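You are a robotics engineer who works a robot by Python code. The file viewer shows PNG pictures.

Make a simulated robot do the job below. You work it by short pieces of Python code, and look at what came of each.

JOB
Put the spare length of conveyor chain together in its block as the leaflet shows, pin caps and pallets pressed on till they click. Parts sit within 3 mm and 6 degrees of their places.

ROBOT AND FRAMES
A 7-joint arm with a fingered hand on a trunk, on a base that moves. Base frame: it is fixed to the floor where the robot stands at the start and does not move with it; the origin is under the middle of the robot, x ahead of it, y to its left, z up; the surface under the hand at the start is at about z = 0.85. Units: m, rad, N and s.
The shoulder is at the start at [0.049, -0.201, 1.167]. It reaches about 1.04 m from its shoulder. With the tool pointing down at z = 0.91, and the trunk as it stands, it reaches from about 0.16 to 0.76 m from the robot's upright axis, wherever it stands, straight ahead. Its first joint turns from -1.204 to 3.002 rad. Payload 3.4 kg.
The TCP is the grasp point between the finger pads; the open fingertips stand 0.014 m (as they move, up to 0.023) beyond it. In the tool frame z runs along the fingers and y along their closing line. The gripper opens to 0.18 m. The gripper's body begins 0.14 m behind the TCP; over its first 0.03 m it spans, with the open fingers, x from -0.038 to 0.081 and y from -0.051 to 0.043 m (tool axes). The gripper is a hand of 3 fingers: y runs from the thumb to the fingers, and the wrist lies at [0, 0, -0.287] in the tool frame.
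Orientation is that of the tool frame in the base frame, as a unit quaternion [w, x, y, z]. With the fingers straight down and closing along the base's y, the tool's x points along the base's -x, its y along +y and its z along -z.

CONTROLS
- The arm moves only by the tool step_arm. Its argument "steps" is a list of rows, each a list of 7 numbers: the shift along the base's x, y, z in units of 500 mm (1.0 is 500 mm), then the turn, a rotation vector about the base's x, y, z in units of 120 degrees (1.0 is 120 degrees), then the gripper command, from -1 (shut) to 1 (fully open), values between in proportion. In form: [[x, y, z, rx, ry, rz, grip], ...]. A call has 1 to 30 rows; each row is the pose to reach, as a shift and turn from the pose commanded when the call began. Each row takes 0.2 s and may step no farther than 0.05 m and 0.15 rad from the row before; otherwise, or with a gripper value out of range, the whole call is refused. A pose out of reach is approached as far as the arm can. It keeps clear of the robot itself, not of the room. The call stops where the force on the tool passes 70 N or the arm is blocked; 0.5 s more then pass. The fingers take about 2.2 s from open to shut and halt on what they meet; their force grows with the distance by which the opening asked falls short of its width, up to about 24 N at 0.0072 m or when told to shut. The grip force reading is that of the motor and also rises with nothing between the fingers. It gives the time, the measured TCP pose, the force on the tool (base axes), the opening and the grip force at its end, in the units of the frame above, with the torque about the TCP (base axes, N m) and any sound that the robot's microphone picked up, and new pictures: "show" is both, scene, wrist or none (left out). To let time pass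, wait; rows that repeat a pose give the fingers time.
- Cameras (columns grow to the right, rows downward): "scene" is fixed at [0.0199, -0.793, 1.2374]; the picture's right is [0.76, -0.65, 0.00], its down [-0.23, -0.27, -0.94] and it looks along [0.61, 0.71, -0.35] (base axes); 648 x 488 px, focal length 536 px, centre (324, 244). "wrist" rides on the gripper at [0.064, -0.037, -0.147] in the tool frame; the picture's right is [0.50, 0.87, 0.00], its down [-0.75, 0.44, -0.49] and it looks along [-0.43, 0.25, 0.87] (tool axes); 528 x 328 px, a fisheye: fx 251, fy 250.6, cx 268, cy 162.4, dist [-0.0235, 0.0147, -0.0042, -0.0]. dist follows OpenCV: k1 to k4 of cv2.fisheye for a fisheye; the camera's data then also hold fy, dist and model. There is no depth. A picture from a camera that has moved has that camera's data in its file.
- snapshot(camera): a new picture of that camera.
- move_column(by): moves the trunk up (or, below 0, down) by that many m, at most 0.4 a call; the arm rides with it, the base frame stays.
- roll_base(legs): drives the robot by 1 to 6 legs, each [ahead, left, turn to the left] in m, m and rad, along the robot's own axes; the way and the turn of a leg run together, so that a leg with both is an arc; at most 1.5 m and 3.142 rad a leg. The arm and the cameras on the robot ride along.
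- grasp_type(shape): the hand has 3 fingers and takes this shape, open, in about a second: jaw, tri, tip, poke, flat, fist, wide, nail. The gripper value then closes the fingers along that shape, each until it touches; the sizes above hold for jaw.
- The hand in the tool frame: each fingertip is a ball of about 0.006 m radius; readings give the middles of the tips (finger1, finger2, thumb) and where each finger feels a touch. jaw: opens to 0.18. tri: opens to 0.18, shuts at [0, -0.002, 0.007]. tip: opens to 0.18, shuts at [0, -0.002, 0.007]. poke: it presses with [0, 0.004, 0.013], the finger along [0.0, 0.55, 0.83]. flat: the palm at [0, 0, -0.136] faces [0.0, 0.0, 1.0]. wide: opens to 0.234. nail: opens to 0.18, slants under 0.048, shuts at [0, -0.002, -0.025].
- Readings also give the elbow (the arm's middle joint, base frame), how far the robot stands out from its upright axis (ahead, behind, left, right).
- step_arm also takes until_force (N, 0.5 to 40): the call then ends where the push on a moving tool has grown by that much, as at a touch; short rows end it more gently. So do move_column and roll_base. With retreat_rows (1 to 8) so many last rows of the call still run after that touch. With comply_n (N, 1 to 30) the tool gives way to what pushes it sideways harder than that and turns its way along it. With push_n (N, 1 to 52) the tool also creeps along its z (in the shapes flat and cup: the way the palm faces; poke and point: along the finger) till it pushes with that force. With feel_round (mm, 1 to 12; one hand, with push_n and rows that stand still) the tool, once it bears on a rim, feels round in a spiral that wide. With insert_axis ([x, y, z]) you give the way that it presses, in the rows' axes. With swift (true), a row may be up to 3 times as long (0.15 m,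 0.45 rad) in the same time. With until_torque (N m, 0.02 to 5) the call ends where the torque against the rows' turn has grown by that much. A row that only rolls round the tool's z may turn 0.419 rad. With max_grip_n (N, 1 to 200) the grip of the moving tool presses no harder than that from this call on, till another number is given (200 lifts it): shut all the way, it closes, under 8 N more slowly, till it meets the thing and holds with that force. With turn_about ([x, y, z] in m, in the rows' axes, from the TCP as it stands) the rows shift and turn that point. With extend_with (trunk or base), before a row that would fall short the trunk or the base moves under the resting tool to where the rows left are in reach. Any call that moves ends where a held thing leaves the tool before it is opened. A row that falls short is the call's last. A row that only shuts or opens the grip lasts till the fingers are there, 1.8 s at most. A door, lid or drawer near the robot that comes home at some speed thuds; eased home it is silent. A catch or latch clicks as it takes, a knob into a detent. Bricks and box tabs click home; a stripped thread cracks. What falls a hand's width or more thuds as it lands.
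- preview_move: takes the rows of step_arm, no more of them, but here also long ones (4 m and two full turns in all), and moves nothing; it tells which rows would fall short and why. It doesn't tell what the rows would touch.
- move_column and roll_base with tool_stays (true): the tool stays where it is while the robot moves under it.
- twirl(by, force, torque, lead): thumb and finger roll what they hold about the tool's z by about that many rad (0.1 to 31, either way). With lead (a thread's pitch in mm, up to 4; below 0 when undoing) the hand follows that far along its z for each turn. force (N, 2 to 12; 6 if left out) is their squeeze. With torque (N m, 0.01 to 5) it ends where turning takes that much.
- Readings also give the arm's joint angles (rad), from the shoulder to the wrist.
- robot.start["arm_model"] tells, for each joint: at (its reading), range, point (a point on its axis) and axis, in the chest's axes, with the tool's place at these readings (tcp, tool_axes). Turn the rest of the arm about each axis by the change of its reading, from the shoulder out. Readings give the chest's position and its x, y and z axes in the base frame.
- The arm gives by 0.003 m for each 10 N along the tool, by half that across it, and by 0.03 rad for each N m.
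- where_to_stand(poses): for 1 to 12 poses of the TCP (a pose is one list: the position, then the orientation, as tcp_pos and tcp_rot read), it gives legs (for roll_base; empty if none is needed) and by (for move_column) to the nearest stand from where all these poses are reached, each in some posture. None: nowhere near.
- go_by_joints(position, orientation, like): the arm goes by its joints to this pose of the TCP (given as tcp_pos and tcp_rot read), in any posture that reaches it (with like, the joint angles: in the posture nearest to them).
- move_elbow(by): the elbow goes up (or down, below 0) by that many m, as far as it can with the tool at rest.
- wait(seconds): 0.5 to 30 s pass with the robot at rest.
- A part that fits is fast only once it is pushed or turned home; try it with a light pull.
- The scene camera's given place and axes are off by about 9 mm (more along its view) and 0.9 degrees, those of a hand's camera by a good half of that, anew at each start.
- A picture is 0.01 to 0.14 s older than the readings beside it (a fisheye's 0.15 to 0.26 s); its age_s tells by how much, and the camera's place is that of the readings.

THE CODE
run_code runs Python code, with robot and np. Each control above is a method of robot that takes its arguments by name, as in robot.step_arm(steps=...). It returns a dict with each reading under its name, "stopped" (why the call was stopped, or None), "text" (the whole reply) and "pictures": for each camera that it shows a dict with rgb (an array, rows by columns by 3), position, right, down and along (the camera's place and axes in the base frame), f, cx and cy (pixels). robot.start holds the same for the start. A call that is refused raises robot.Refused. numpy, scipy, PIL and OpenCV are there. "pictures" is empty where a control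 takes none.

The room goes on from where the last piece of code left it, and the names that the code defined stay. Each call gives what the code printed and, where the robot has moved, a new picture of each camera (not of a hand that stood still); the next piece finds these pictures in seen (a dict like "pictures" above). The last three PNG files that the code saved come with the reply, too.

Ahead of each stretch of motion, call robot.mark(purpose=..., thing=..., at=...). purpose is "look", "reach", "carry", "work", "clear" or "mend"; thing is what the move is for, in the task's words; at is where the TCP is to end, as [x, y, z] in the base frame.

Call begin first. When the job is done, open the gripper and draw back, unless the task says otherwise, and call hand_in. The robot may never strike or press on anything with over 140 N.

Request:
begin()

```text
The code runs in /workdir/runs/start0.
time: 0.0
tcp_pos: [0.3864, -0.3561, 1.128]
tcp_rot: [0.0, 0.0, 1.0, 0.001]
ft_force: [-0.2, 0.2, -0.6]
ft_torque: [-0.01, 0.02, -0.02]
opening: 0.18
finger_force: 0.0
shape: jaw
fingertips: [[0.0833, 0.0484, 0.0073], [-0.0834, 0.0481, 0.0069], [-0.0002, -0.0954, 0.0068]]
joint angles: [0.154, 2.175, 0.188, 1.892, -0.927, 1.592, 1.941]
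elbow: [0.0645, -0.5157, 1.3921]
trunk travel left (down, up): [-0.275, 0.267]
robot x, y, heading: [-0.0046, -0.0029, -0.001]
stands out: [0.479, 0.256, 0.239, 0.605]
chest position: [0.0311, -0.0066, 1.1683]
chest axes: [[0.9952, 0.0005, -0.0978], [0.0, 1.0, 0.0054], [0.0978, -0.0053, 0.9952]]
at 0 s; pictures: scene, wrist
```

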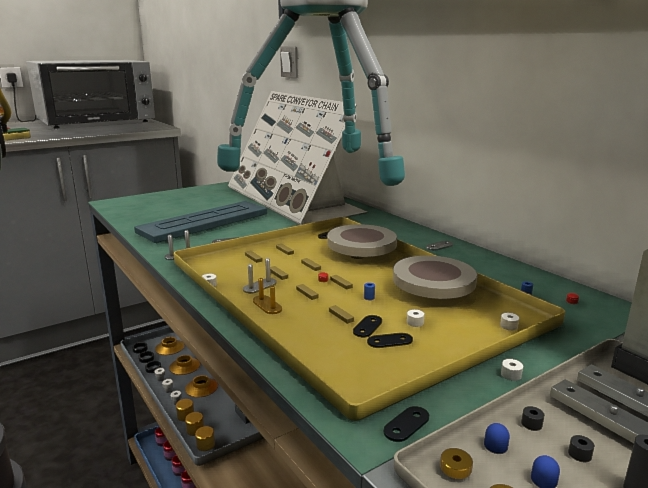

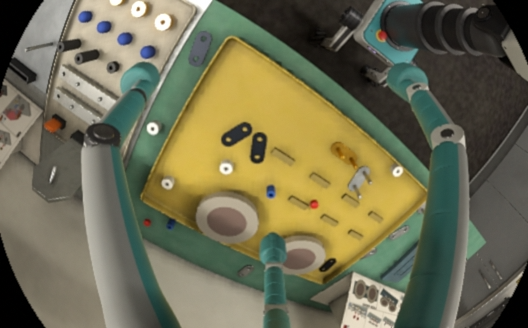

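```python
from PIL import Image
import cv2, json
s=robot.start
print(s.keys())
for k,v in s['pictures'].items():
    print(k,{a:b for a,b in v.items() if a!='rgb'})
print(s['arm_model'])
def sv(img,name,box=None,k=3):
    if box is not None:
        x0,y0,x1,y1=box; img=img[y0:y1,x0:x1]
    im=cv2.resize(img,None,fx=k,fy=k,interpolation=cv2.INTER_CUBIC)
    Image.fromarray(im).save(name)
sc=s['pictures']['scene']['rgb']
sv(sc,'a.png',(215,80,365,230),7)
sv(sc,'b.png',(120,180,420,360),5)
sv(s['pictures']['wrist']['rgb'],'c.png',None,3)
```

```text
dict_keys(['stopped', 'text', 'time', 'tcp_pos', 'tcp_rot', 'ft_force', 'ft_torque', 'opening', 'finger_force', 'shape', 'fingertips', 'joint angles', 'elbow', 'trunk travel left (down, up)', 'robot x, y, heading', 'stands out', 'chest position', 'chest axes', 'pictures', 'arm_model'])
scene {'position': array([ 0.0199, -0.793 ,  1.2374]), 'right': array([ 0.7627, -0.6467,  0.    ]), 'down': array([-0.2277, -0.2685, -0.936 ]), 'along': array([ 0.6053,  0.7139, -0.3521]), 'f': 535.7, 'cx': 324.0, 'cy': 244.0, 'age_s': 0.031}
wrist {'position': array([ 0.3239, -0.3916,  1.2776]), 'right': array([-4.989e-01,  8.667e-01,  5.000e-04]), 'down': array([0.7553, 0.4345, 0.4907]), 'along': array([ 0.4251,  0.2452, -0.8714]), 'f': 251.0, 'cx': 268.0, 'cy': 162.4, 'fy': 250.6, 'dist': array([-0.0235,  0.0147, -0.0042, -0.    ]), 'model': 'fisheye', 'age_s': 0.246}
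{'at': [0.15341, 2.17503, 0.18815, 1.89194, -0.92607, 1.59157, 1.94098], 'range': [[-1.15192, 2.96706], [-0.40143, 2.56563], [-2.56563, 2.56563], [0.03491, 2.51327], [-2.86234, 2.86234], [-2.00713, 2.00713], [-3.00197, 3.00197]], 'point': [[0.0175, -0.1198, 0.0011], [0.0175, -0.1947, 0.0015], [0.0073, -0.2893, 0.0668], [0.0139, -0.5067, 0.2289], [0.1261, -0.4896, 0.2617], [0.3261, -0.3406, 0.2851], [0.3315, -0.3412, 0.2304]], 'axis': [[-0.0005, -1.0, 0.0053], [-0.988, -0.0003, -0.1547], [-0.0883, -0.8199, 0.5657], [-0.3096, 0.5624, 0.7667], [0.9263, 0.3606, 0.1094], [-0.3578, 0.9327, -0.0448], [0.0989, -0.0098, -0.995]], 'slides': [False, False, False, False, False, False, False], 'tcp': [0.3545, -0.3435, -0.0007], 'tool_axes': [[-0.9951, 0.0013, -0.0989], [0.0023, 1.0, -0.0097], [0.0989, -0.0098, -0.995]]}
at 0 s; pictures: a.png, b.png, c.png
```

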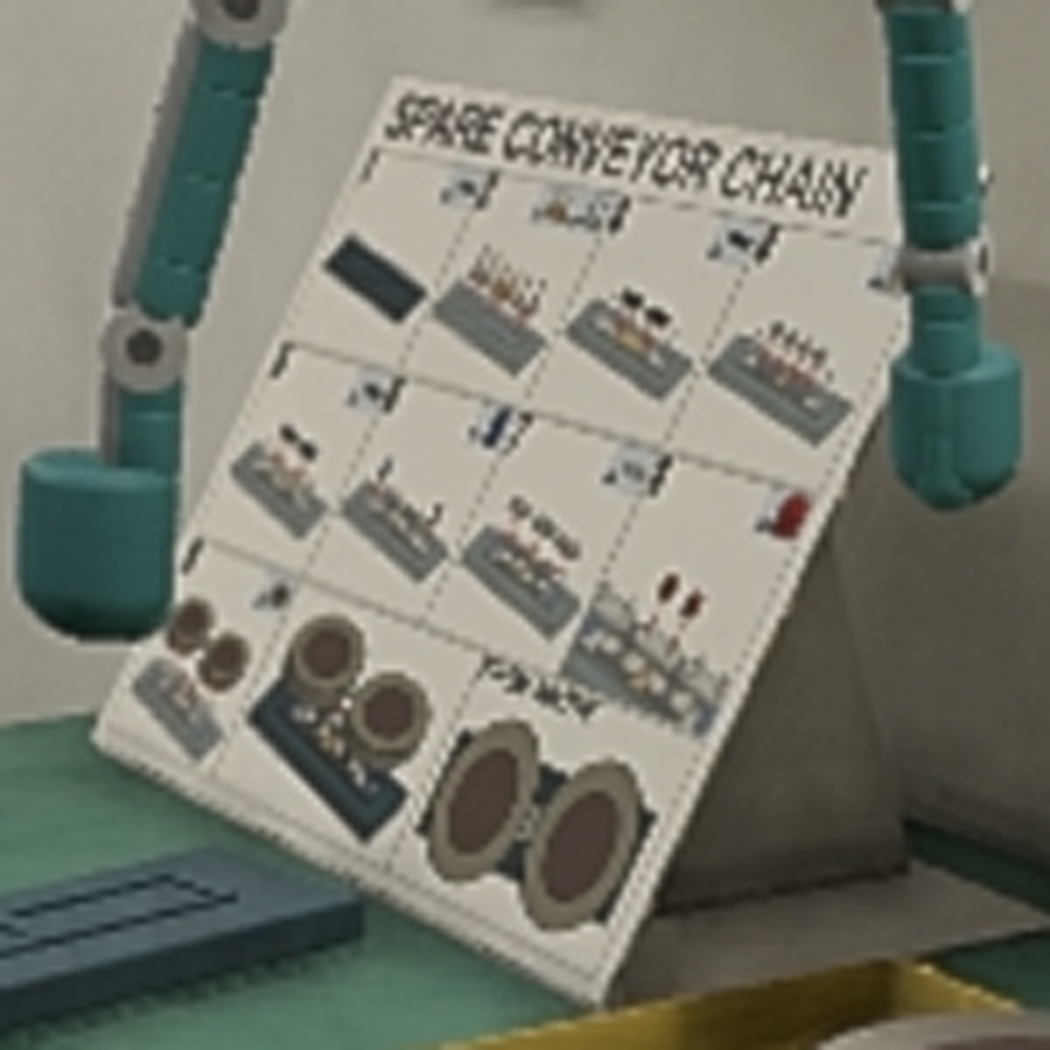

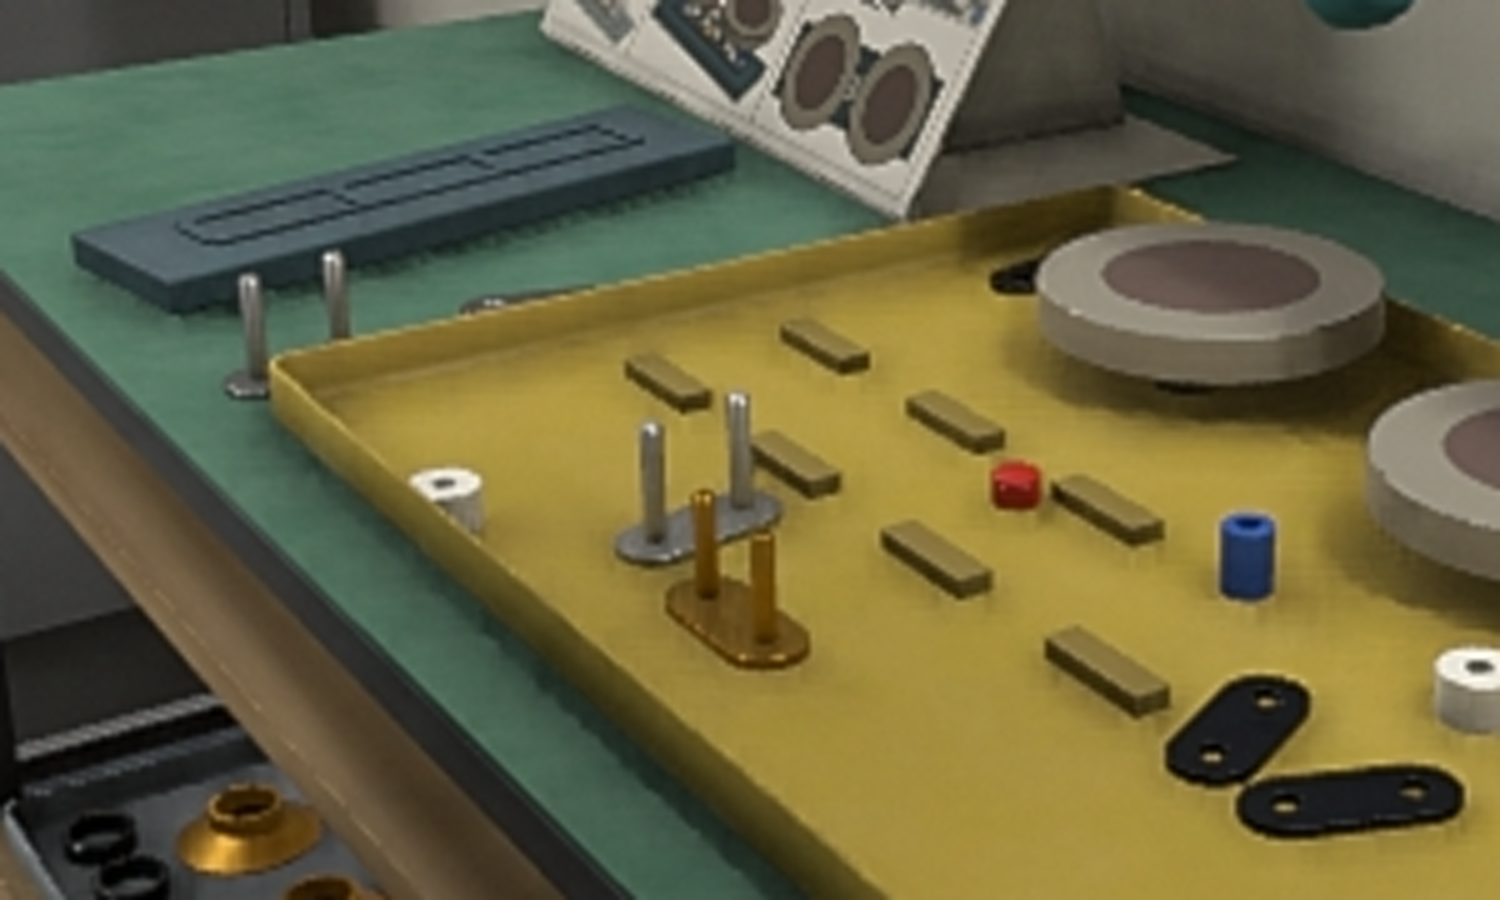

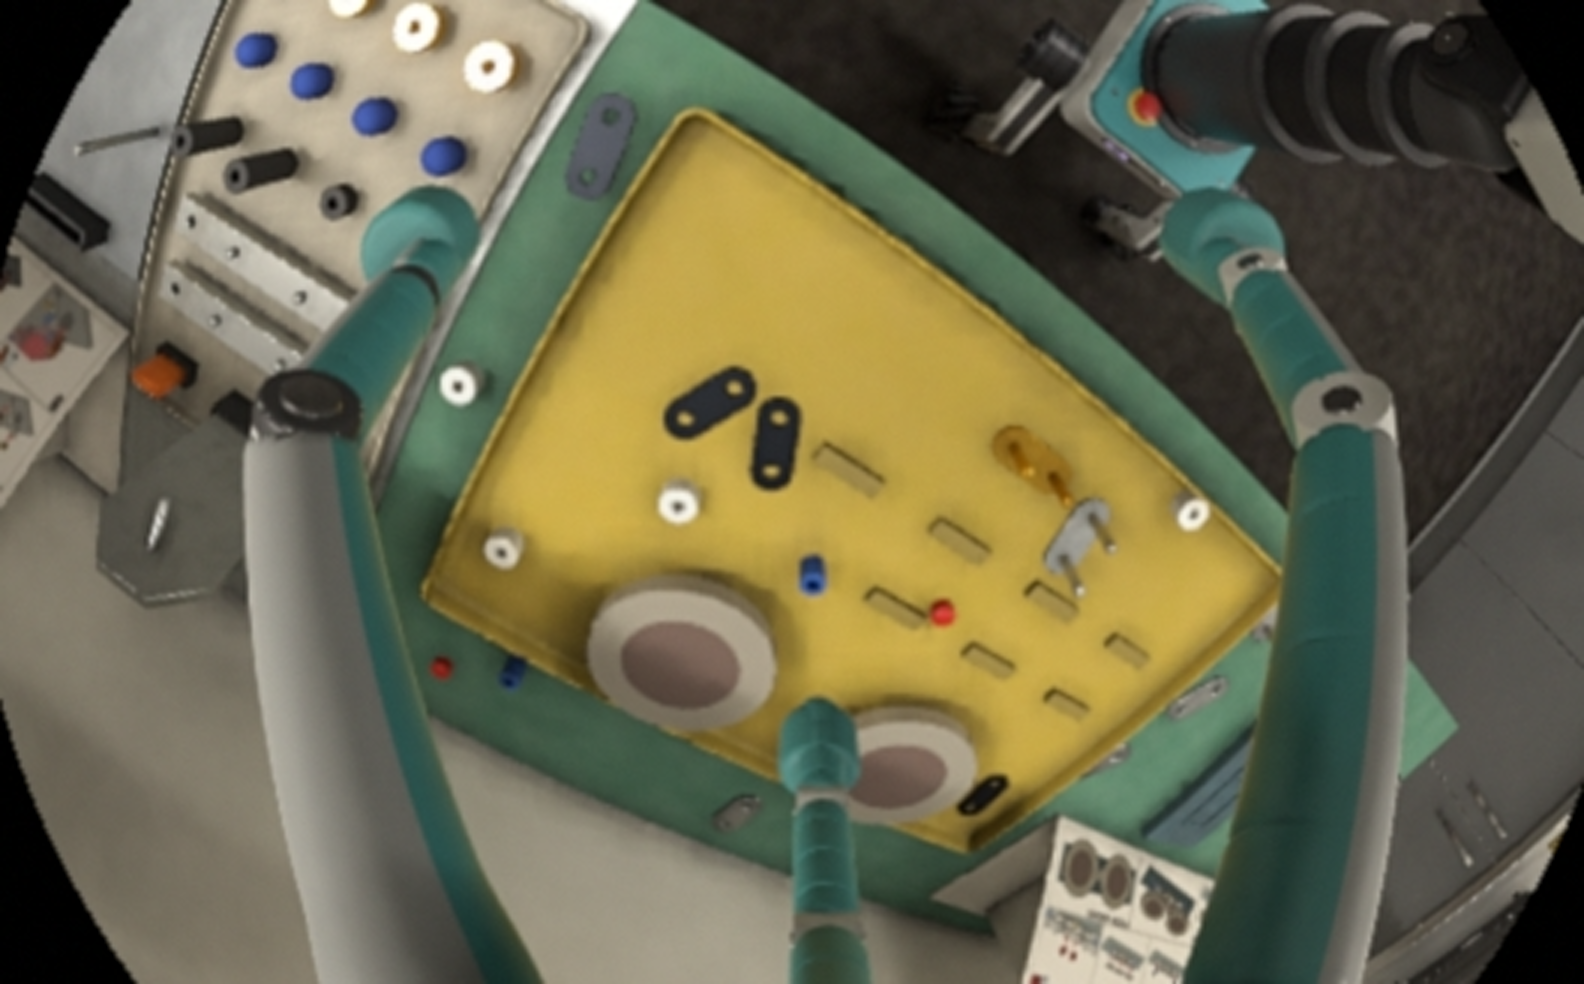

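```python
from scipy.spatial.transform import Rotation as Rot
def ray(cam,u,v):
    if cam.get('model')=='fisheye':
        x=(u-cam['cx'])/cam['f']; y=(v-cam['cy'])/cam['fy']
        td=np.hypot(x,y); k=cam['dist']; t=td
        for _ in range(20):
            t=t-(t*(1+k[0]*t**2+k[1]*t**4+k[2]*t**6+k[3]*t**8)-td)/(1+3*k[0]*t**2+5*k[1]*t**4+7*k[2]*t**6)
        d=np.array([x/td*np.sin(t),y/td*np.sin(t),np.cos(t)]) if td>1e-9 else np.array([0,0,1.])
    else:
        d=np.array([(u-cam['cx'])/cam['f'],(v-cam['cy'])/cam['f'],1.])
    w=d[0]*cam['right']+d[1]*cam['down']+d[2]*cam['along']
    return w/np.linalg.norm(w)
def unp(cam,u,v,z):
    d=ray(cam,u,v); p=np.array(cam['position'])
    return p+d*(z-p[2])/d[2]
def proj(cam,P):
    P=np.asarray(P,float); q=P-cam['position']
    x=q@cam['right'];y=q@cam['down'];z=q@cam['along']
    if cam.get('model')=='fisheye':
        r=np.hypot(x,y); t=np.arctan2(r,z); k=cam['dist']
        td=t*(1+k[0]*t**2+k[1]*t**4+k[2]*t**6+k[3]*t**8)
        r=np.maximum(r,1e-12)
        return np.stack([cam['cx']+cam['f']*td*x/r,cam['cy']+cam['fy']*td*y/r],-1)
    return np.stack([cam['cx']+cam['f']*x/z,cam['cy']+cam['f']*y/z],-1)
def avg(name,n=8):
    ims=[]
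    for i in range(n):
        r=robot.snapshot(camera=name)
        c=r['pictures'][name] if 'pictures' in r else r
        ims.append(c['rgb'].astype(np.float32))
    c=dict(c); c['rgb']=np.clip(np.mean(ims,0)+.5,0,255).astype(np.uint8); c['f32']=np.mean(ims,0)
    return c
def ortho(cam,x0,x1,y0,y1,z,res=0.0005):
    # picture: up = +x, right = -y
    xs=np.arange(x1,x0,-res); ys=np.arange(y1,y0,-res)
    X,Y=np.meshgrid(xs,ys,indexing='ij')
    uv=proj(cam,np.stack([X,Y,np.full_like(X,z)],-1)).astype(np.float32)
    return cv2.remap(cam['rgb'],uv[...,0],uv[...,1],cv2.INTER_CUBIC)
def grid(im,x0,x1,y0,y1,res,step=0.05):
    im=im.copy()
    for x in np.arange(np.ceil(x0/step)*step,x1,step):
        r=int(round((x1-x)/res)); cv2.line(im,(0,r),(12,r),(255,0,0),1); cv2.putText(im,'%.3f'%x,(14,r+4),0,0.4,(255,0,0),1)
    for y in np.arange(np.ceil(y0/step)*step,y1,step):
        c=int(round((y1-y)/res)); cv2.line(im,(c,0),(c,12),(255,0,0),1); cv2.putText(im,'%.3f'%y,(c-20,24),0,0.4,(255,0,0),1)
    return im
S0=avg('scene',12); W0=avg('wrist',12)
b=(0.15,0.75,-0.65,0.35)
Image.fromarray(grid(ortho(S0,*b,0.85,0.0007),*b,0.0007)).save('a.png')
Image.fromarray(grid(ortho(W0,*b,0.85,0.0007),*b,0.0007)).save('b.png')
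sv(S0['rgb'],'c.png',None,2.5)
print(robot.snapshot(camera='scene').get('time'))
```

```text
None
at 0 s; pictures: a.png, b.png, c.png
```

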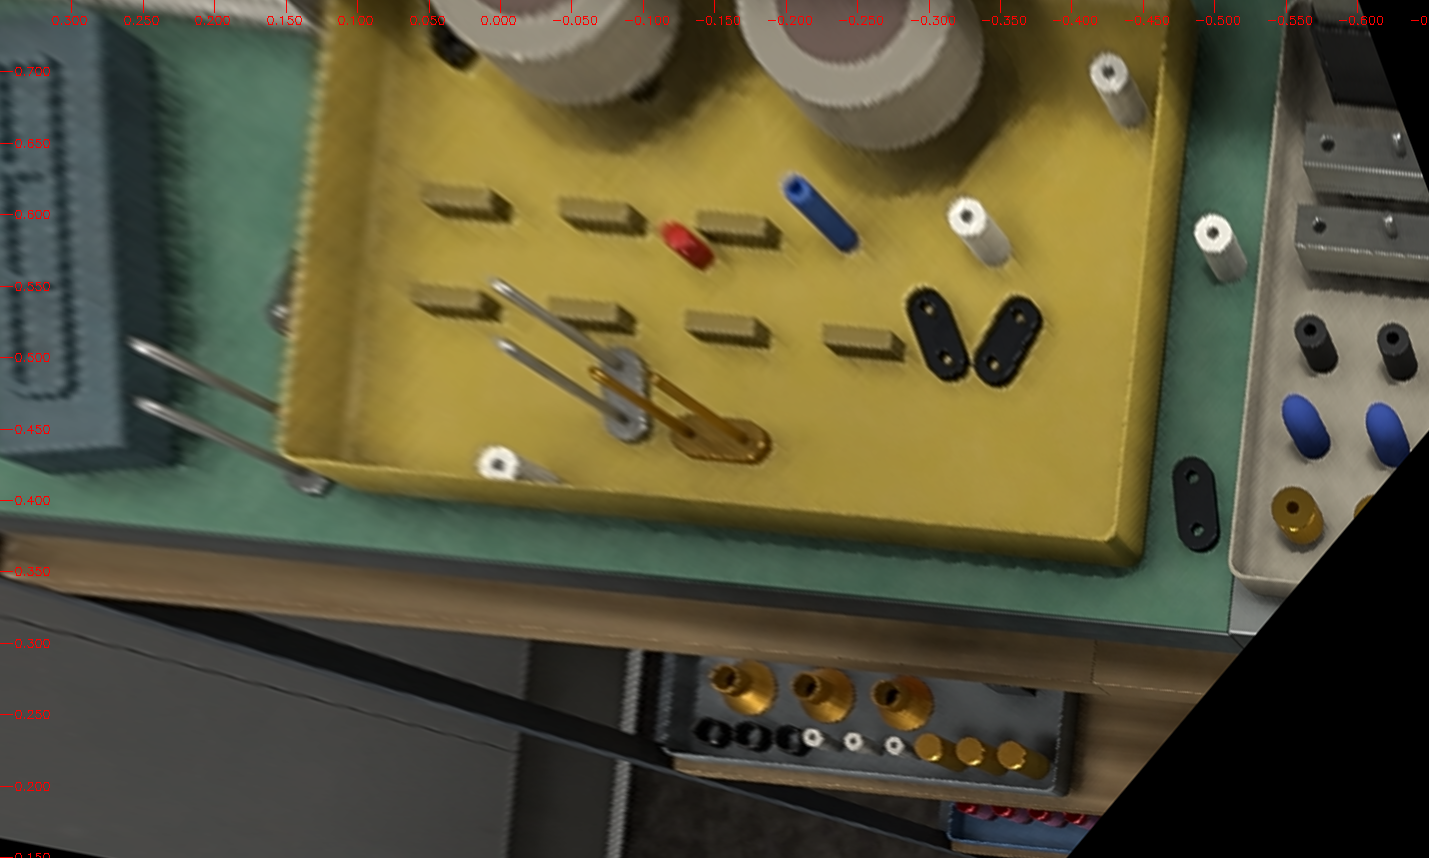

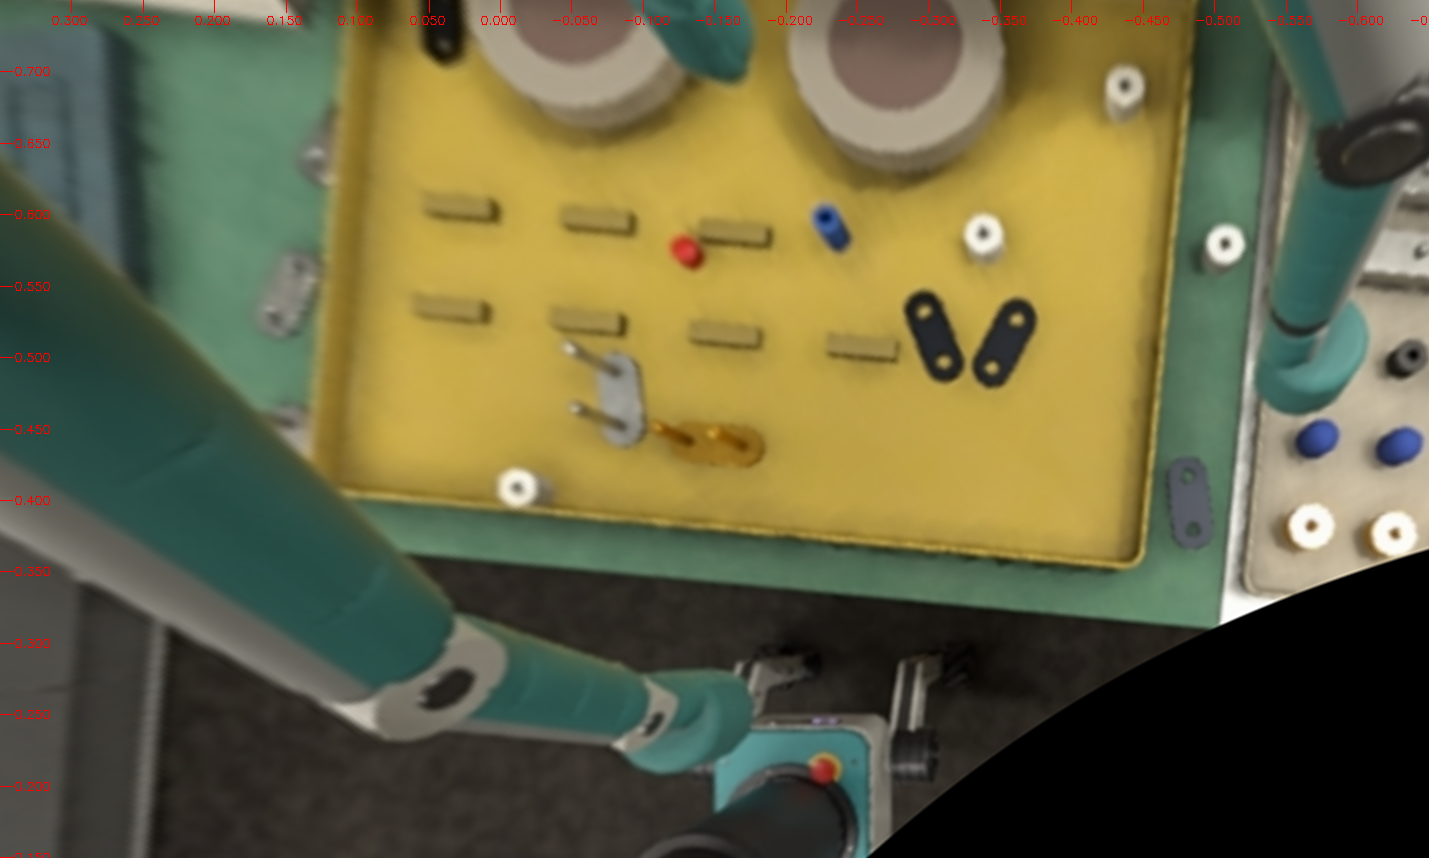

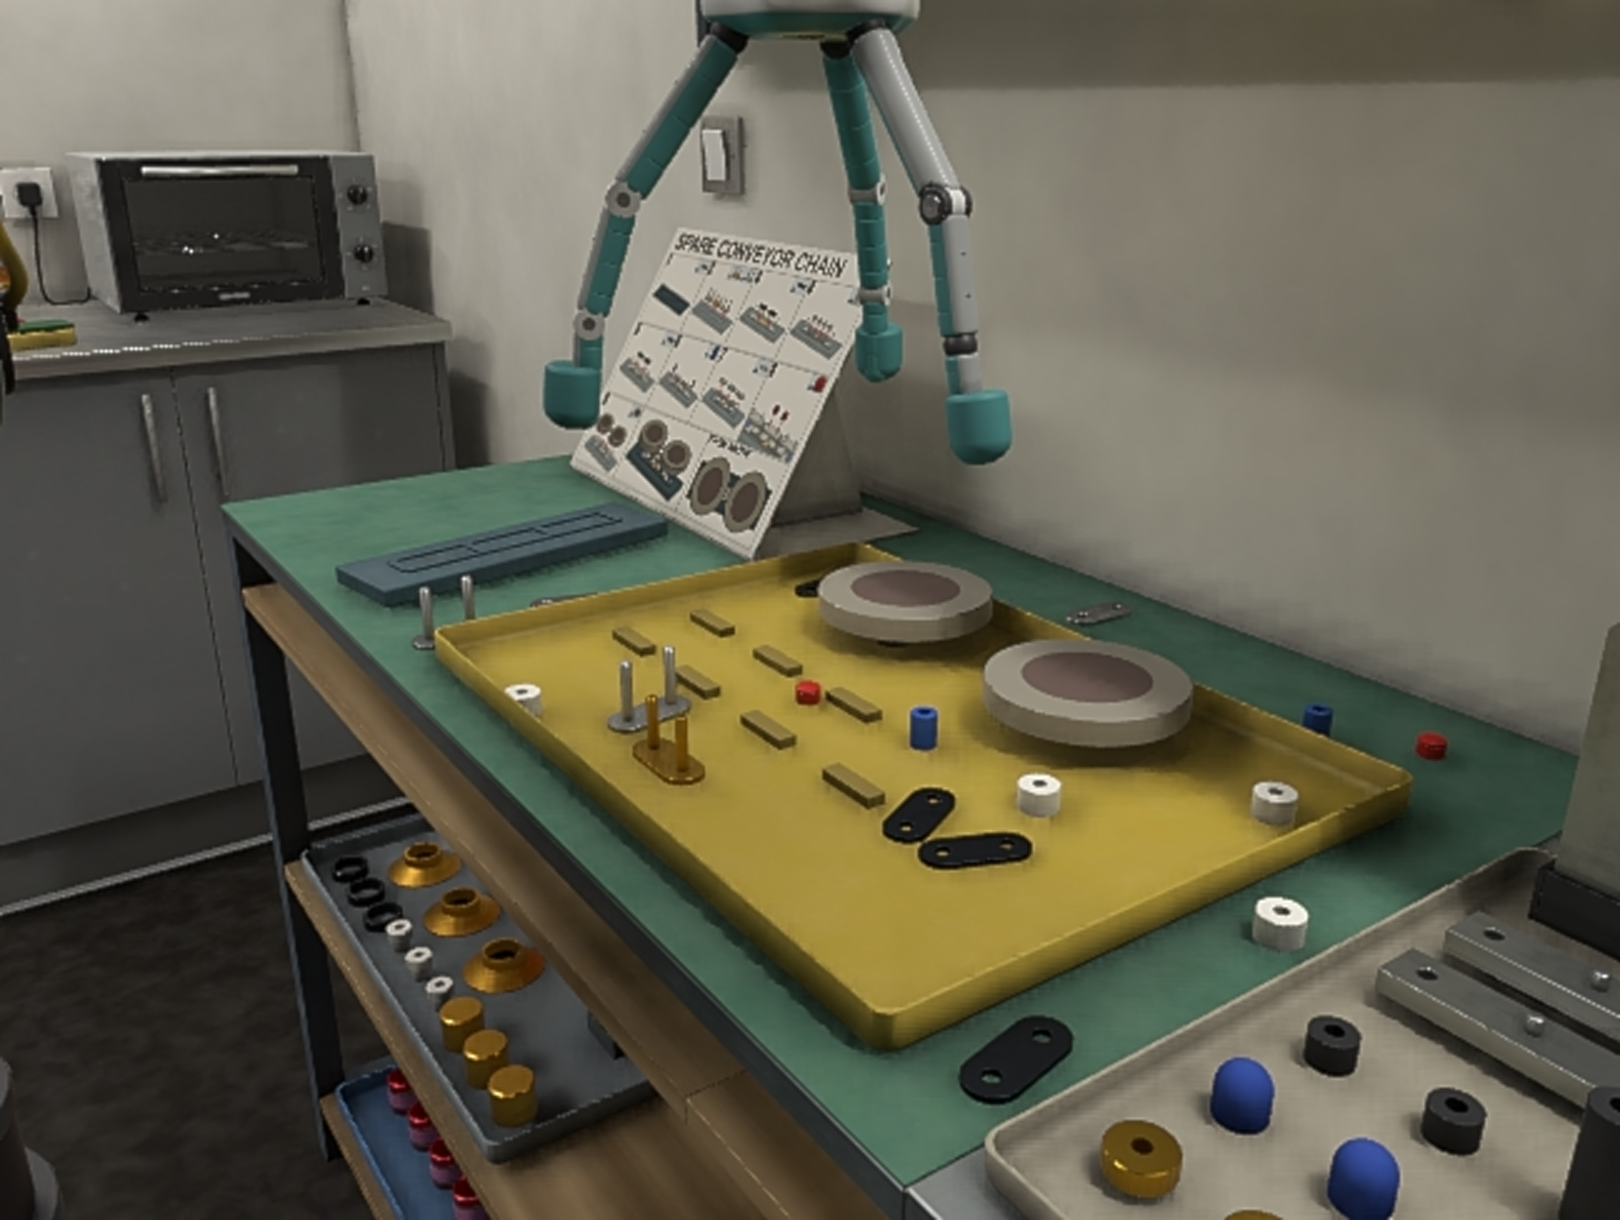

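```python
b=(0.35,1.1,-0.6,0.7)
Image.fromarray(grid(ortho(S0,*b,0.85,0.0009),*b,0.0009)).save('a.png')
Image.fromarray(grid(ortho(W0,*b,0.85,0.0009),*b,0.0009)).save('b.png')
def tri(cs,uvs):
    A=np.zeros((3,3));B=np.zeros(3)
    for c,(u,v) in zip(cs,uvs):
        d=ray(c,u,v);M=np.eye(3)-np.outer(d,d);A+=M;B+=M@c['position']
    P=np.linalg.solve(A,B)
    return P,[np.round(proj(c,P)-uv,1) for c,uv in zip(cs,uvs)]
print(tri([S0,W0],[(572,298),(441/3,667/3)]))
print(tri([S0,W0],[(323,277),(942/3,612/3)]))
print(tri([S0,W0],[(439.5,245.5),(737/3,811/3)]))
print(tri([S0,W0],[(301,222.5),(1060/3,817/3)]))
print(unp(S0,228,186,0.85),unp(S0,301,222.5,0.85))
q=[0,0,1,0]
for p in [(0.58,0.31,0.88),(0.70,0.31,0.88),(0.88,-0.46,0.86),(0.9,-0.1,0.86),(0.4,-0.485,0.855),(0.73,0.04,0.86)]:
    r=robot.where_to_stand(poses=[list(p)+q]); print(p,r['text'])
```

```text
(array([ 0.84483123, -0.45233427,  0.84510824]), [array([ 0.7, -0.5]), array([ 0.4, -0.3])])
(array([ 0.57518039, -0.13184207,  0.85021858]), [array([-1.3,  0.2]), array([-1. ,  0.4])])
(array([ 0.89084651, -0.14206928,  0.83472267]), [array([-0.5,  0.3]), array([-0.3,  0.2])])
(array([0.74632272, 0.15282458, 0.84304462]), [array([-1.6,  0. ]), array([-1.2,  0.4])])
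[0.78196086 0.53386067 0.85      ] [0.73634885 0.13375442 0.85      ]
(0.58, 0.31, 0.88) legs: [[0.075, 0.15, 0.0]]
by: 0.0
(0.7, 0.31, 0.88) legs: [[0.075, 0.225, 0.0]]
by: -0.2
(0.88, -0.46, 0.86) legs: [[0.075, -0.15, 0.0]]
by: -0.2
(0.9, -0.1, 0.86) legs: [[0.075, -0.075, 0.0], [0.0, 0.0, 1.571]]
by: 0.0
(0.4, -0.485, 0.855) legs: []
by: 0.0
(0.73, 0.04, 0.86) legs: [[0.075, 0.075, 0.0]]
by: -0.1
at 0 s; pictures: scene, wrist, a.png, b.png
```

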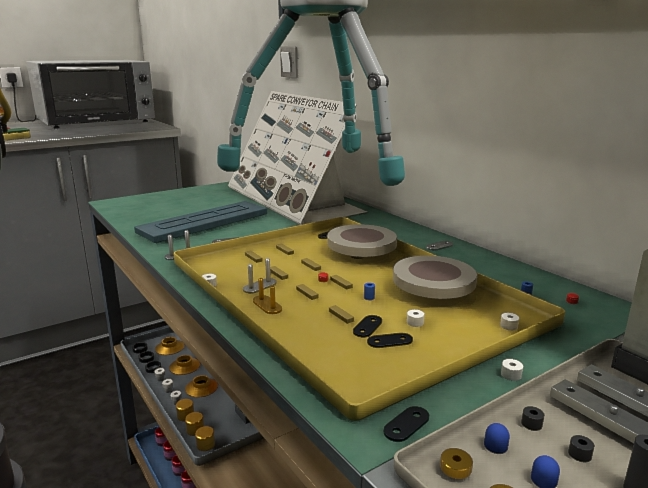

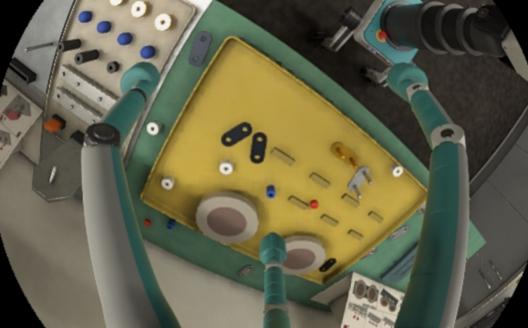

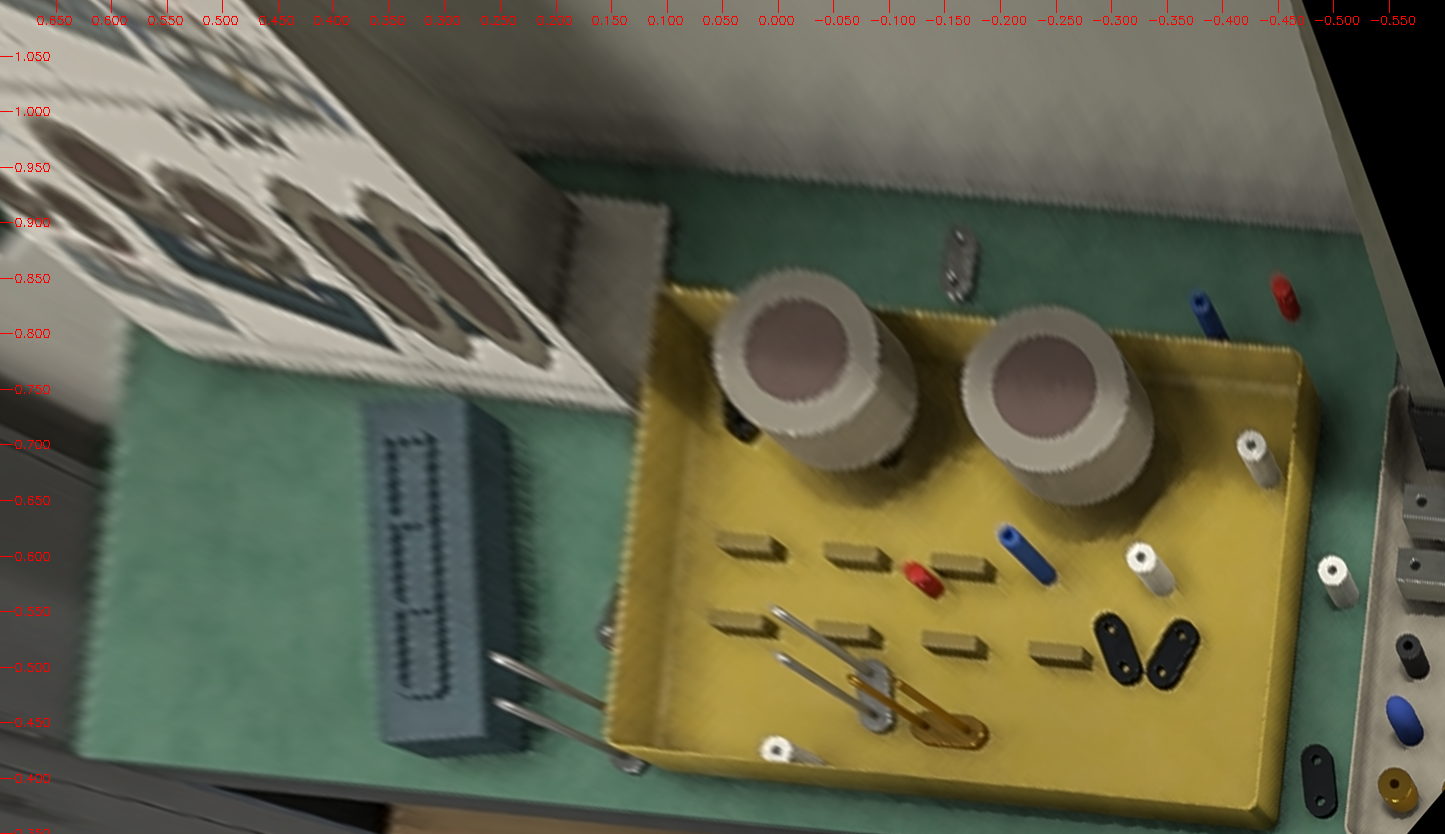

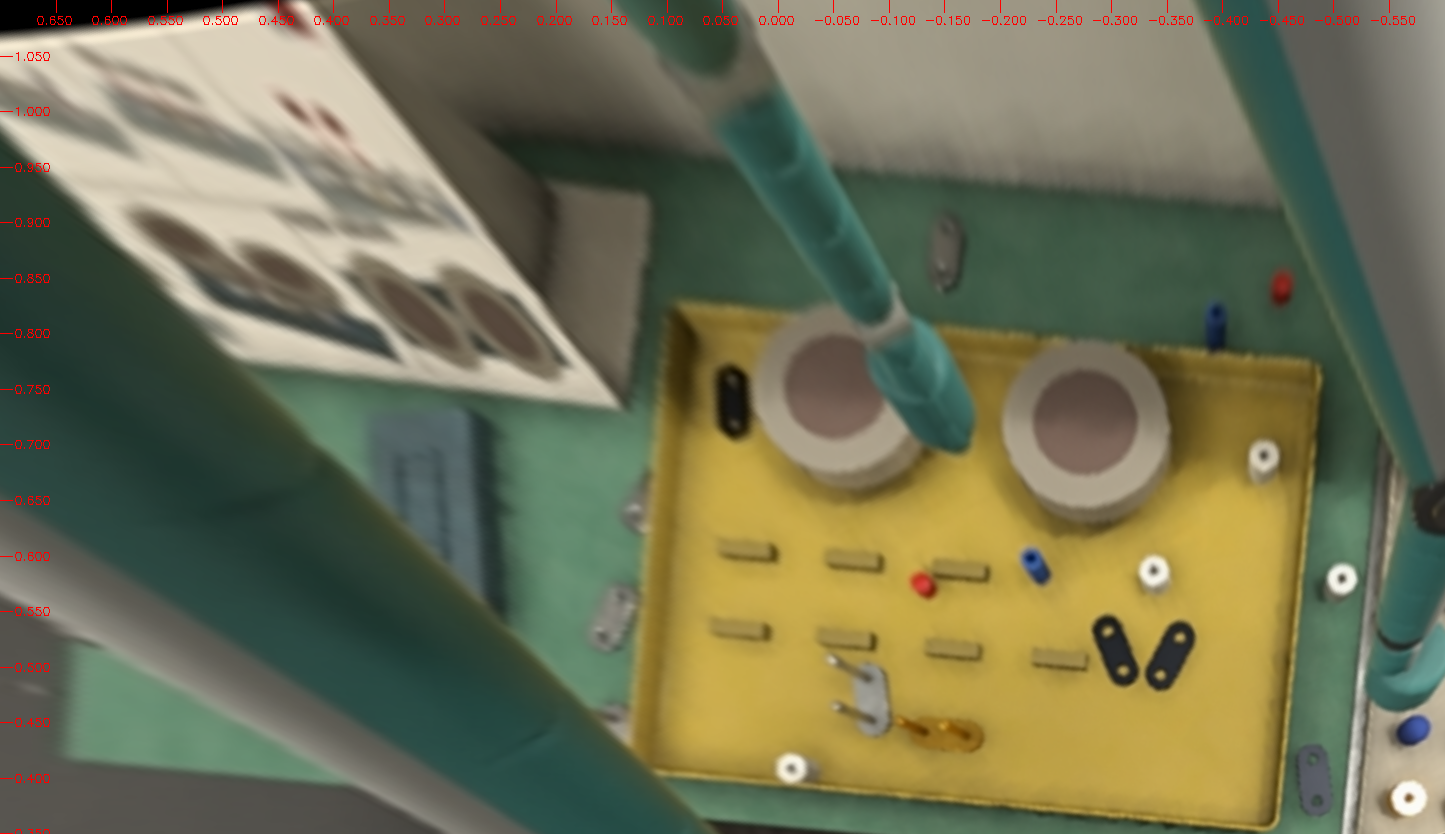

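```python
src=np.float32([[215+393/7,80+78/7],[352.5,103],[215+600/7,80+1005/7],[215+90/7,80+740/7]])-0.5
H=cv2.getPerspectiveTransform(np.float32([[0,0],[1200,0],[1200,1100],[0,1100]]),src)
im=cv2.warpPerspective(S0['rgb'],H,(1200,1100),flags=cv2.INTER_LANCZOS4|cv2.WARP_INVERSE_MAP)
Image.fromarray(im).save('a.png')
q=[0,0,1,0]
P=[(0.48,0.29,0.88),(0.70,0.31,0.95),(0.845,-0.452,0.85),(0.89,-0.14,0.845),(0.4,-0.485,0.845),(0.73,0.04,0.85),(0.4,-0.02,0.85),(0.57,-0.51,0.85)]
print(robot.where_to_stand(poses=[list(p)+q for p in P])['text'])
print(robot.where_to_stand(poses=[list(p)+q for i,p in enumerate(P) if i not in (2,)])['text'])
print(robot.where_to_stand(poses=[list(p)+q for i,p in enumerate(P) if i not in (2,3)])['text'])
# base and shelf edges
for z in (0.05,0.1,0.2):
    print(z,unp(W0,955/3,110/3,z),unp(W0,1100/3,215/3,z),unp(W0,1070/3,110/3,z))
print(unp(W0,640/3,5/3,0.843),unp(W0,1275/3,490/3,0.843))
print(unp(S0,89,202,0.843),unp(S0,362,475,0.843))
```

```text
legs: [[0.075, -0.225, 0.0], [0.0, 0.0, 1.571]]
by: 0.1
legs: [[0.075, 0.15, 0.0]]
by: -0.2
legs: [[0.075, 0.15, 0.0]]
by: -0.2
0.05 [ 0.20561892 -0.18198404  0.05      ] [0.21072596 0.12467214 0.05      ] [ 0.0923904  -0.02288218  0.05      ]
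0.1 [ 0.2104365  -0.19052168  0.1       ] [0.21533553 0.10364444 0.1       ] [ 0.10181976 -0.03790001  0.1       ]
0.2 [ 0.22007164 -0.20759694  0.2       ] [0.22455466 0.06158903 0.2       ] [ 0.12067847 -0.06793568  0.2       ]
[ 0.3147711  -0.50159027  0.843     ] [0.35619062 0.04811102 0.843     ]
[0.4282476  0.64844509 0.843     ] [ 0.31279305 -0.50478806  0.843     ]
at 0 s; pictures: scene, wrist, a.png
```

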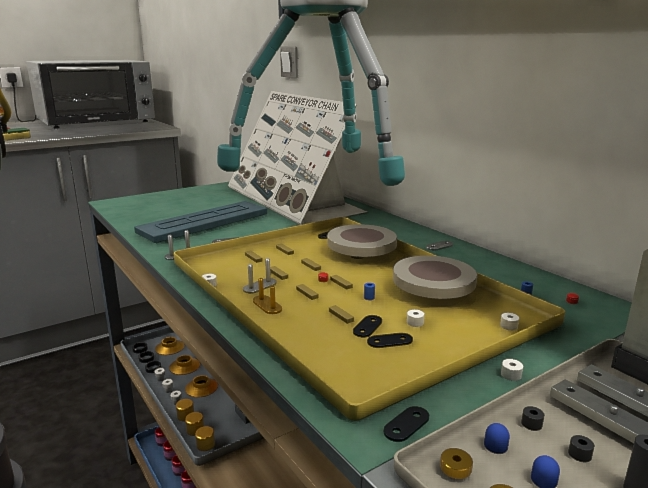

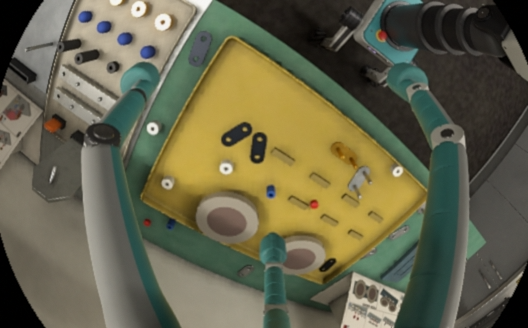

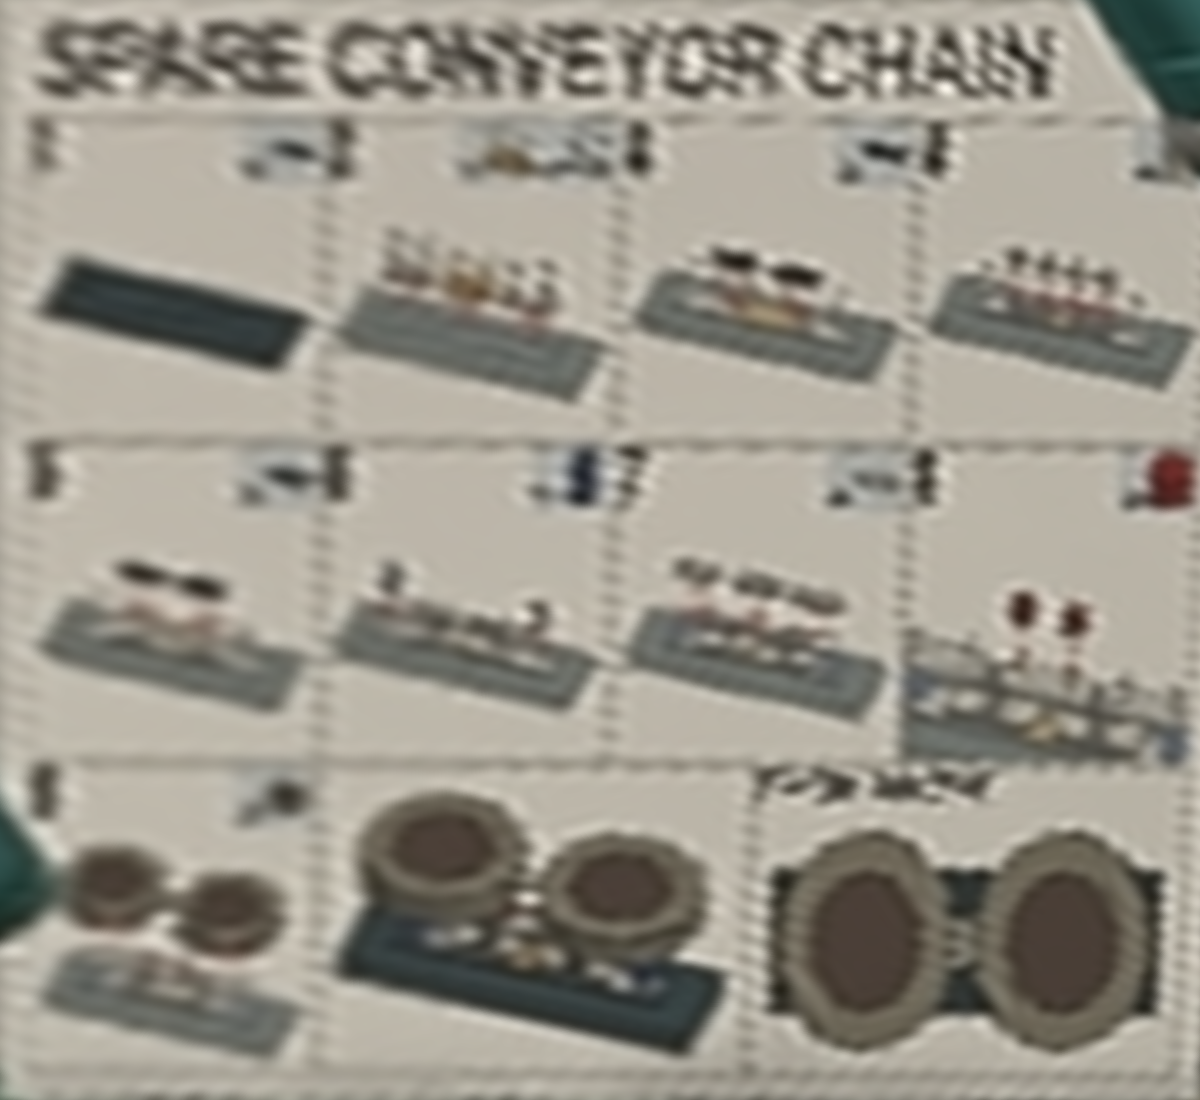

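```python
LOG=[]
def q2R(q): return Rot.from_quat([q[1],q[2],q[3],q[0]]).as_matrix()
def R2q(R):
    q=Rot.from_matrix(R).as_quat(); return [q[3],q[0],q[1],q[2]]
ST={'r':robot.start}
def keep(tag,n=6,r=None):
    r=r or ST['r']
    c=avg('wrist',n); c['tcp']=np.array(r['tcp_pos']); c['R']=q2R(r['tcp_rot']); c['tips']=np.array(r['fingertips']); c['tag']=tag; c['opening']=r['opening']
    LOG.append(c); return c
W0['tcp']=np.array(s['tcp_pos']);W0['R']=q2R(s['tcp_rot']);W0['tips']=np.array(s['fingertips']);W0['tag']='start';LOG.append(W0)
print(repr(s['tcp_pos']),repr(s['tcp_rot']))
robot.mark(purpose='reach',thing='stand between the parts and the block',at=[0.461,-0.206,1.128])
r=robot.roll_base(legs=[[0.075,0.15,0.0]]); ST['r']=r
print(r['text'])
W1=keep('rolled')
```

```text
[0.3864, -0.3561, 1.128] [0.0, 0.0, 1.0, 0.001]
time: 2.1
tcp_pos: [0.4602, -0.2065, 1.128]
tcp_rot: [-0.001, 0.001, 1.0, 0.0]
ft_force: [-0.1, 0.0, 0.0]
ft_torque: [0.0, -0.01, -0.02]
opening: 0.18
finger_force: 0.2
shape: jaw
fingertips: [[0.0833, 0.0484, 0.0073], [-0.0834, 0.0481, 0.0069], [-0.0002, -0.0954, 0.0068]]
joint angles: [0.152, 2.176, 0.188, 1.892, -0.925, 1.592, 1.941]
elbow: [0.1407, -0.3648, 1.3944]
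trunk travel left (down, up): [-0.275, 0.267]
robot x, y, heading: [0.073, 0.1511, -0.002]
stands out: [0.478, 0.28, 0.268, 0.605]
chest position: [0.1064, 0.1446, 1.1679]
chest axes: [[0.9952, -0.0019, -0.0978], [0.0024, 1.0, 0.005], [0.0978, -0.0052, 0.9952]]
at 2 s; pictures: scene, wrist
```

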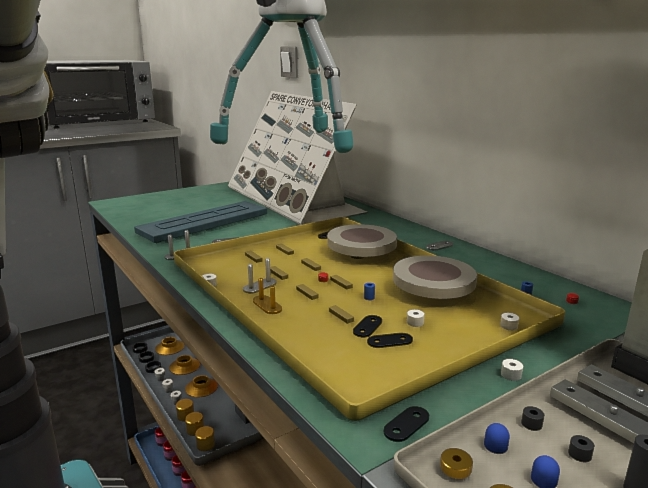

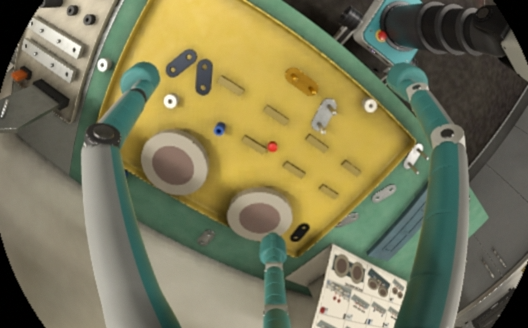

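```python
# nominal camera in tool
Rc0=np.stack([W0['right'],W0['down'],W0['along']],1)
Rtc=W0['R'].T@Rc0; ptc=W0['R'].T@(W0['position']-W0['tcp'])
print(Rtc,ptc)
Rc1=np.stack([W1['right'],W1['down'],W1['along']],1)
print(W1['R'].T@Rc1,W1['R'].T@(W1['position']-W1['tcp']))
RD=np.diag([-1.,1,-1])
def Ryaw(a): return Rot.from_euler('z',a).as_matrix()@RD
def cur():
    r=ST['r']; return np.array(r['tcp_pos']),q2R(r['tcp_rot'])
ST['g']=1.0
def gv(op): return float(np.clip(op/0.18*2-1,-1,1))
def plan(pts,R1=None,g1=None,v=0.045,w=0.13,blend=0.05,rspan=(0,1),gspan=(0,1),p0=None,R0=None,nmin=1):
    if p0 is None: p0,R0=cur()
    if R1 is None: R1=R0
    g0=ST['g']; g1=g0 if g1 is None else g1
    P=[p0]+[np.array(p,float) for p in pts]
    D=[P[0]]
    for i in range(1,len(P)-1):
        a,b_,c=P[i-1],P[i],P[i+1]
        la=np.linalg.norm(b_-a);lc=np.linalg.norm(c-b_)
        A=b_+(a-b_)*min(blend/max(la,1e-9),0.5);C=b_+(c-b_)*min(blend/max(lc,1e-9),0.5)
        for t in np.linspace(0,1,20): D.append((1-t)**2*A+2*t*(1-t)*b_+t*t*C)
    D.append(P[-1]); D=np.array(D)
    L=np.r_[0,np.cumsum(np.linalg.norm(np.diff(D,axis=0),axis=1))]+np.arange(len(D))*1e-9
    rv=Rot.from_matrix(R1@R0.T).as_rotvec()
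    n=nmin
    while True:
        wts=np.ones(n)
        if n>=3: wts[0]=wts[-1]=0.45
        if n>=6: wts[1]=wts[-2]=0.8
        S=np.cumsum(wts)/wts.sum()
        fr=np.clip((S-rspan[0])/(rspan[1]-rspan[0]),0,1)
        if np.max(np.diff(np.r_[0,S]))*L[-1]<=v and np.max(np.diff(np.r_[0,fr]))*np.linalg.norm(rv)<=w: break
        n+=1
    rows=[]
    for s_,f in zip(S,fr):
        p=np.array([np.interp(s_*L[-1],L,D[:,k]) for k in range(3)])
        fg=np.clip((s_-gspan[0])/(gspan[1]-gspan[0]),0,1)
        rows.append([float(x) for x in np.r_[(p-p0)/0.5,rv*f/(2*np.pi/3),g0+(g1-g0)*fg]])
    return rows
def brief(r):
    print({k:r.get(k) for k in ('time','stopped','tcp_pos','tcp_rot','ft_force','ft_torque','opening','finger_force')})
    for l in r['text'].split('\n'):
        if l.split(':')[0] not in ('time','tcp_pos','tcp_rot','ft_force','ft_torque','opening','finger_force','shape','elbow','trunk travel left (down, up)','robot x, y, heading','stands out','chest position','chest axes'): print('  ',l)
def run(rows,quiet=False,**kw):
    r=robot.step_arm(steps=rows,**kw); ST['r']=r; ST['g']=rows[-1][6]
    if not quiet or r['stopped']: brief(r)
    return r
def go(pts,R1=None,g1=None,kw={},quiet=False,**k):
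    return run(plan(pts,R1,g1,**k),quiet,**kw)
Rl=Rot.from_euler('y',-0.42).as_matrix()@Ryaw(-0.15)
pl=np.array([0.68,0.29,1.06])
rows=plan([pl],Rl); print(len(rows)); print(robot.preview_move(steps=rows)['text'])
def simcam(p,R):
    Rc=R@Rtc; c=dict(W0); c.update(position=p+R@ptc,right=Rc[:,0],down=Rc[:,1],along=Rc[:,2]); return c
c=simcam(pl,Rl)
print(c['position'],proj(c,[[0.745,0.15,0.843],[0.785,0.55,0.843],[0.92,0.135,1.12],[0.96,0.53,1.12],[0.47,0.3,0.86],[0.7,0.32,0.86]]))
print(tri([S0,W1],[(301,222.5),(331,244.5)]))
```

```text
[[ 0.4989     -0.7553     -0.4251    ]
 [ 0.86669927  0.43548053  0.24345671]
 [ 0.0012334  -0.48983002  0.87188866]] [ 0.0625     -0.03520073 -0.1496707 ]
[[ 4.99335206e-01 -7.54349979e-01 -4.26151698e-01]
 [ 8.66403065e-01  4.34710550e-01  2.45751052e-01]
 [-2.03064794e-04 -4.91810550e-01  8.70748948e-01]] [ 0.06202275 -0.03682382 -0.14807618]
14
would fall short: row 9, 10, 11, 12, 13, 14 (row 9: joint 2 at its end (1 is at the shoulder); short by 0.018 m and 0.017 rad; another posture of the arm reaches the last pose; with extend_with the robot looks for a place from which the rows are in reach)
fingertips at the last pose, as now bent (base frame): [[0.613, 0.352, 1.024], [0.763, 0.327, 1.091], [0.669, 0.197, 1.049]]
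[0.55773981 0.26453442 1.16931885] [[ 187.07073281   35.2012594 ]
 [ 395.69534157  140.98547049]
 [ 103.82217512  244.31499774]
 [ 334.84566509  307.62122633]
 [ 373.06563273 -105.73089845]
 [ 306.09400002   52.853545  ]]
(array([0.74026014, 0.14104773, 0.84710159]), [array([-0.6,  0.1]), array([-0.5,  0.2])])
at 2 s; pictures: scene, wrist
```

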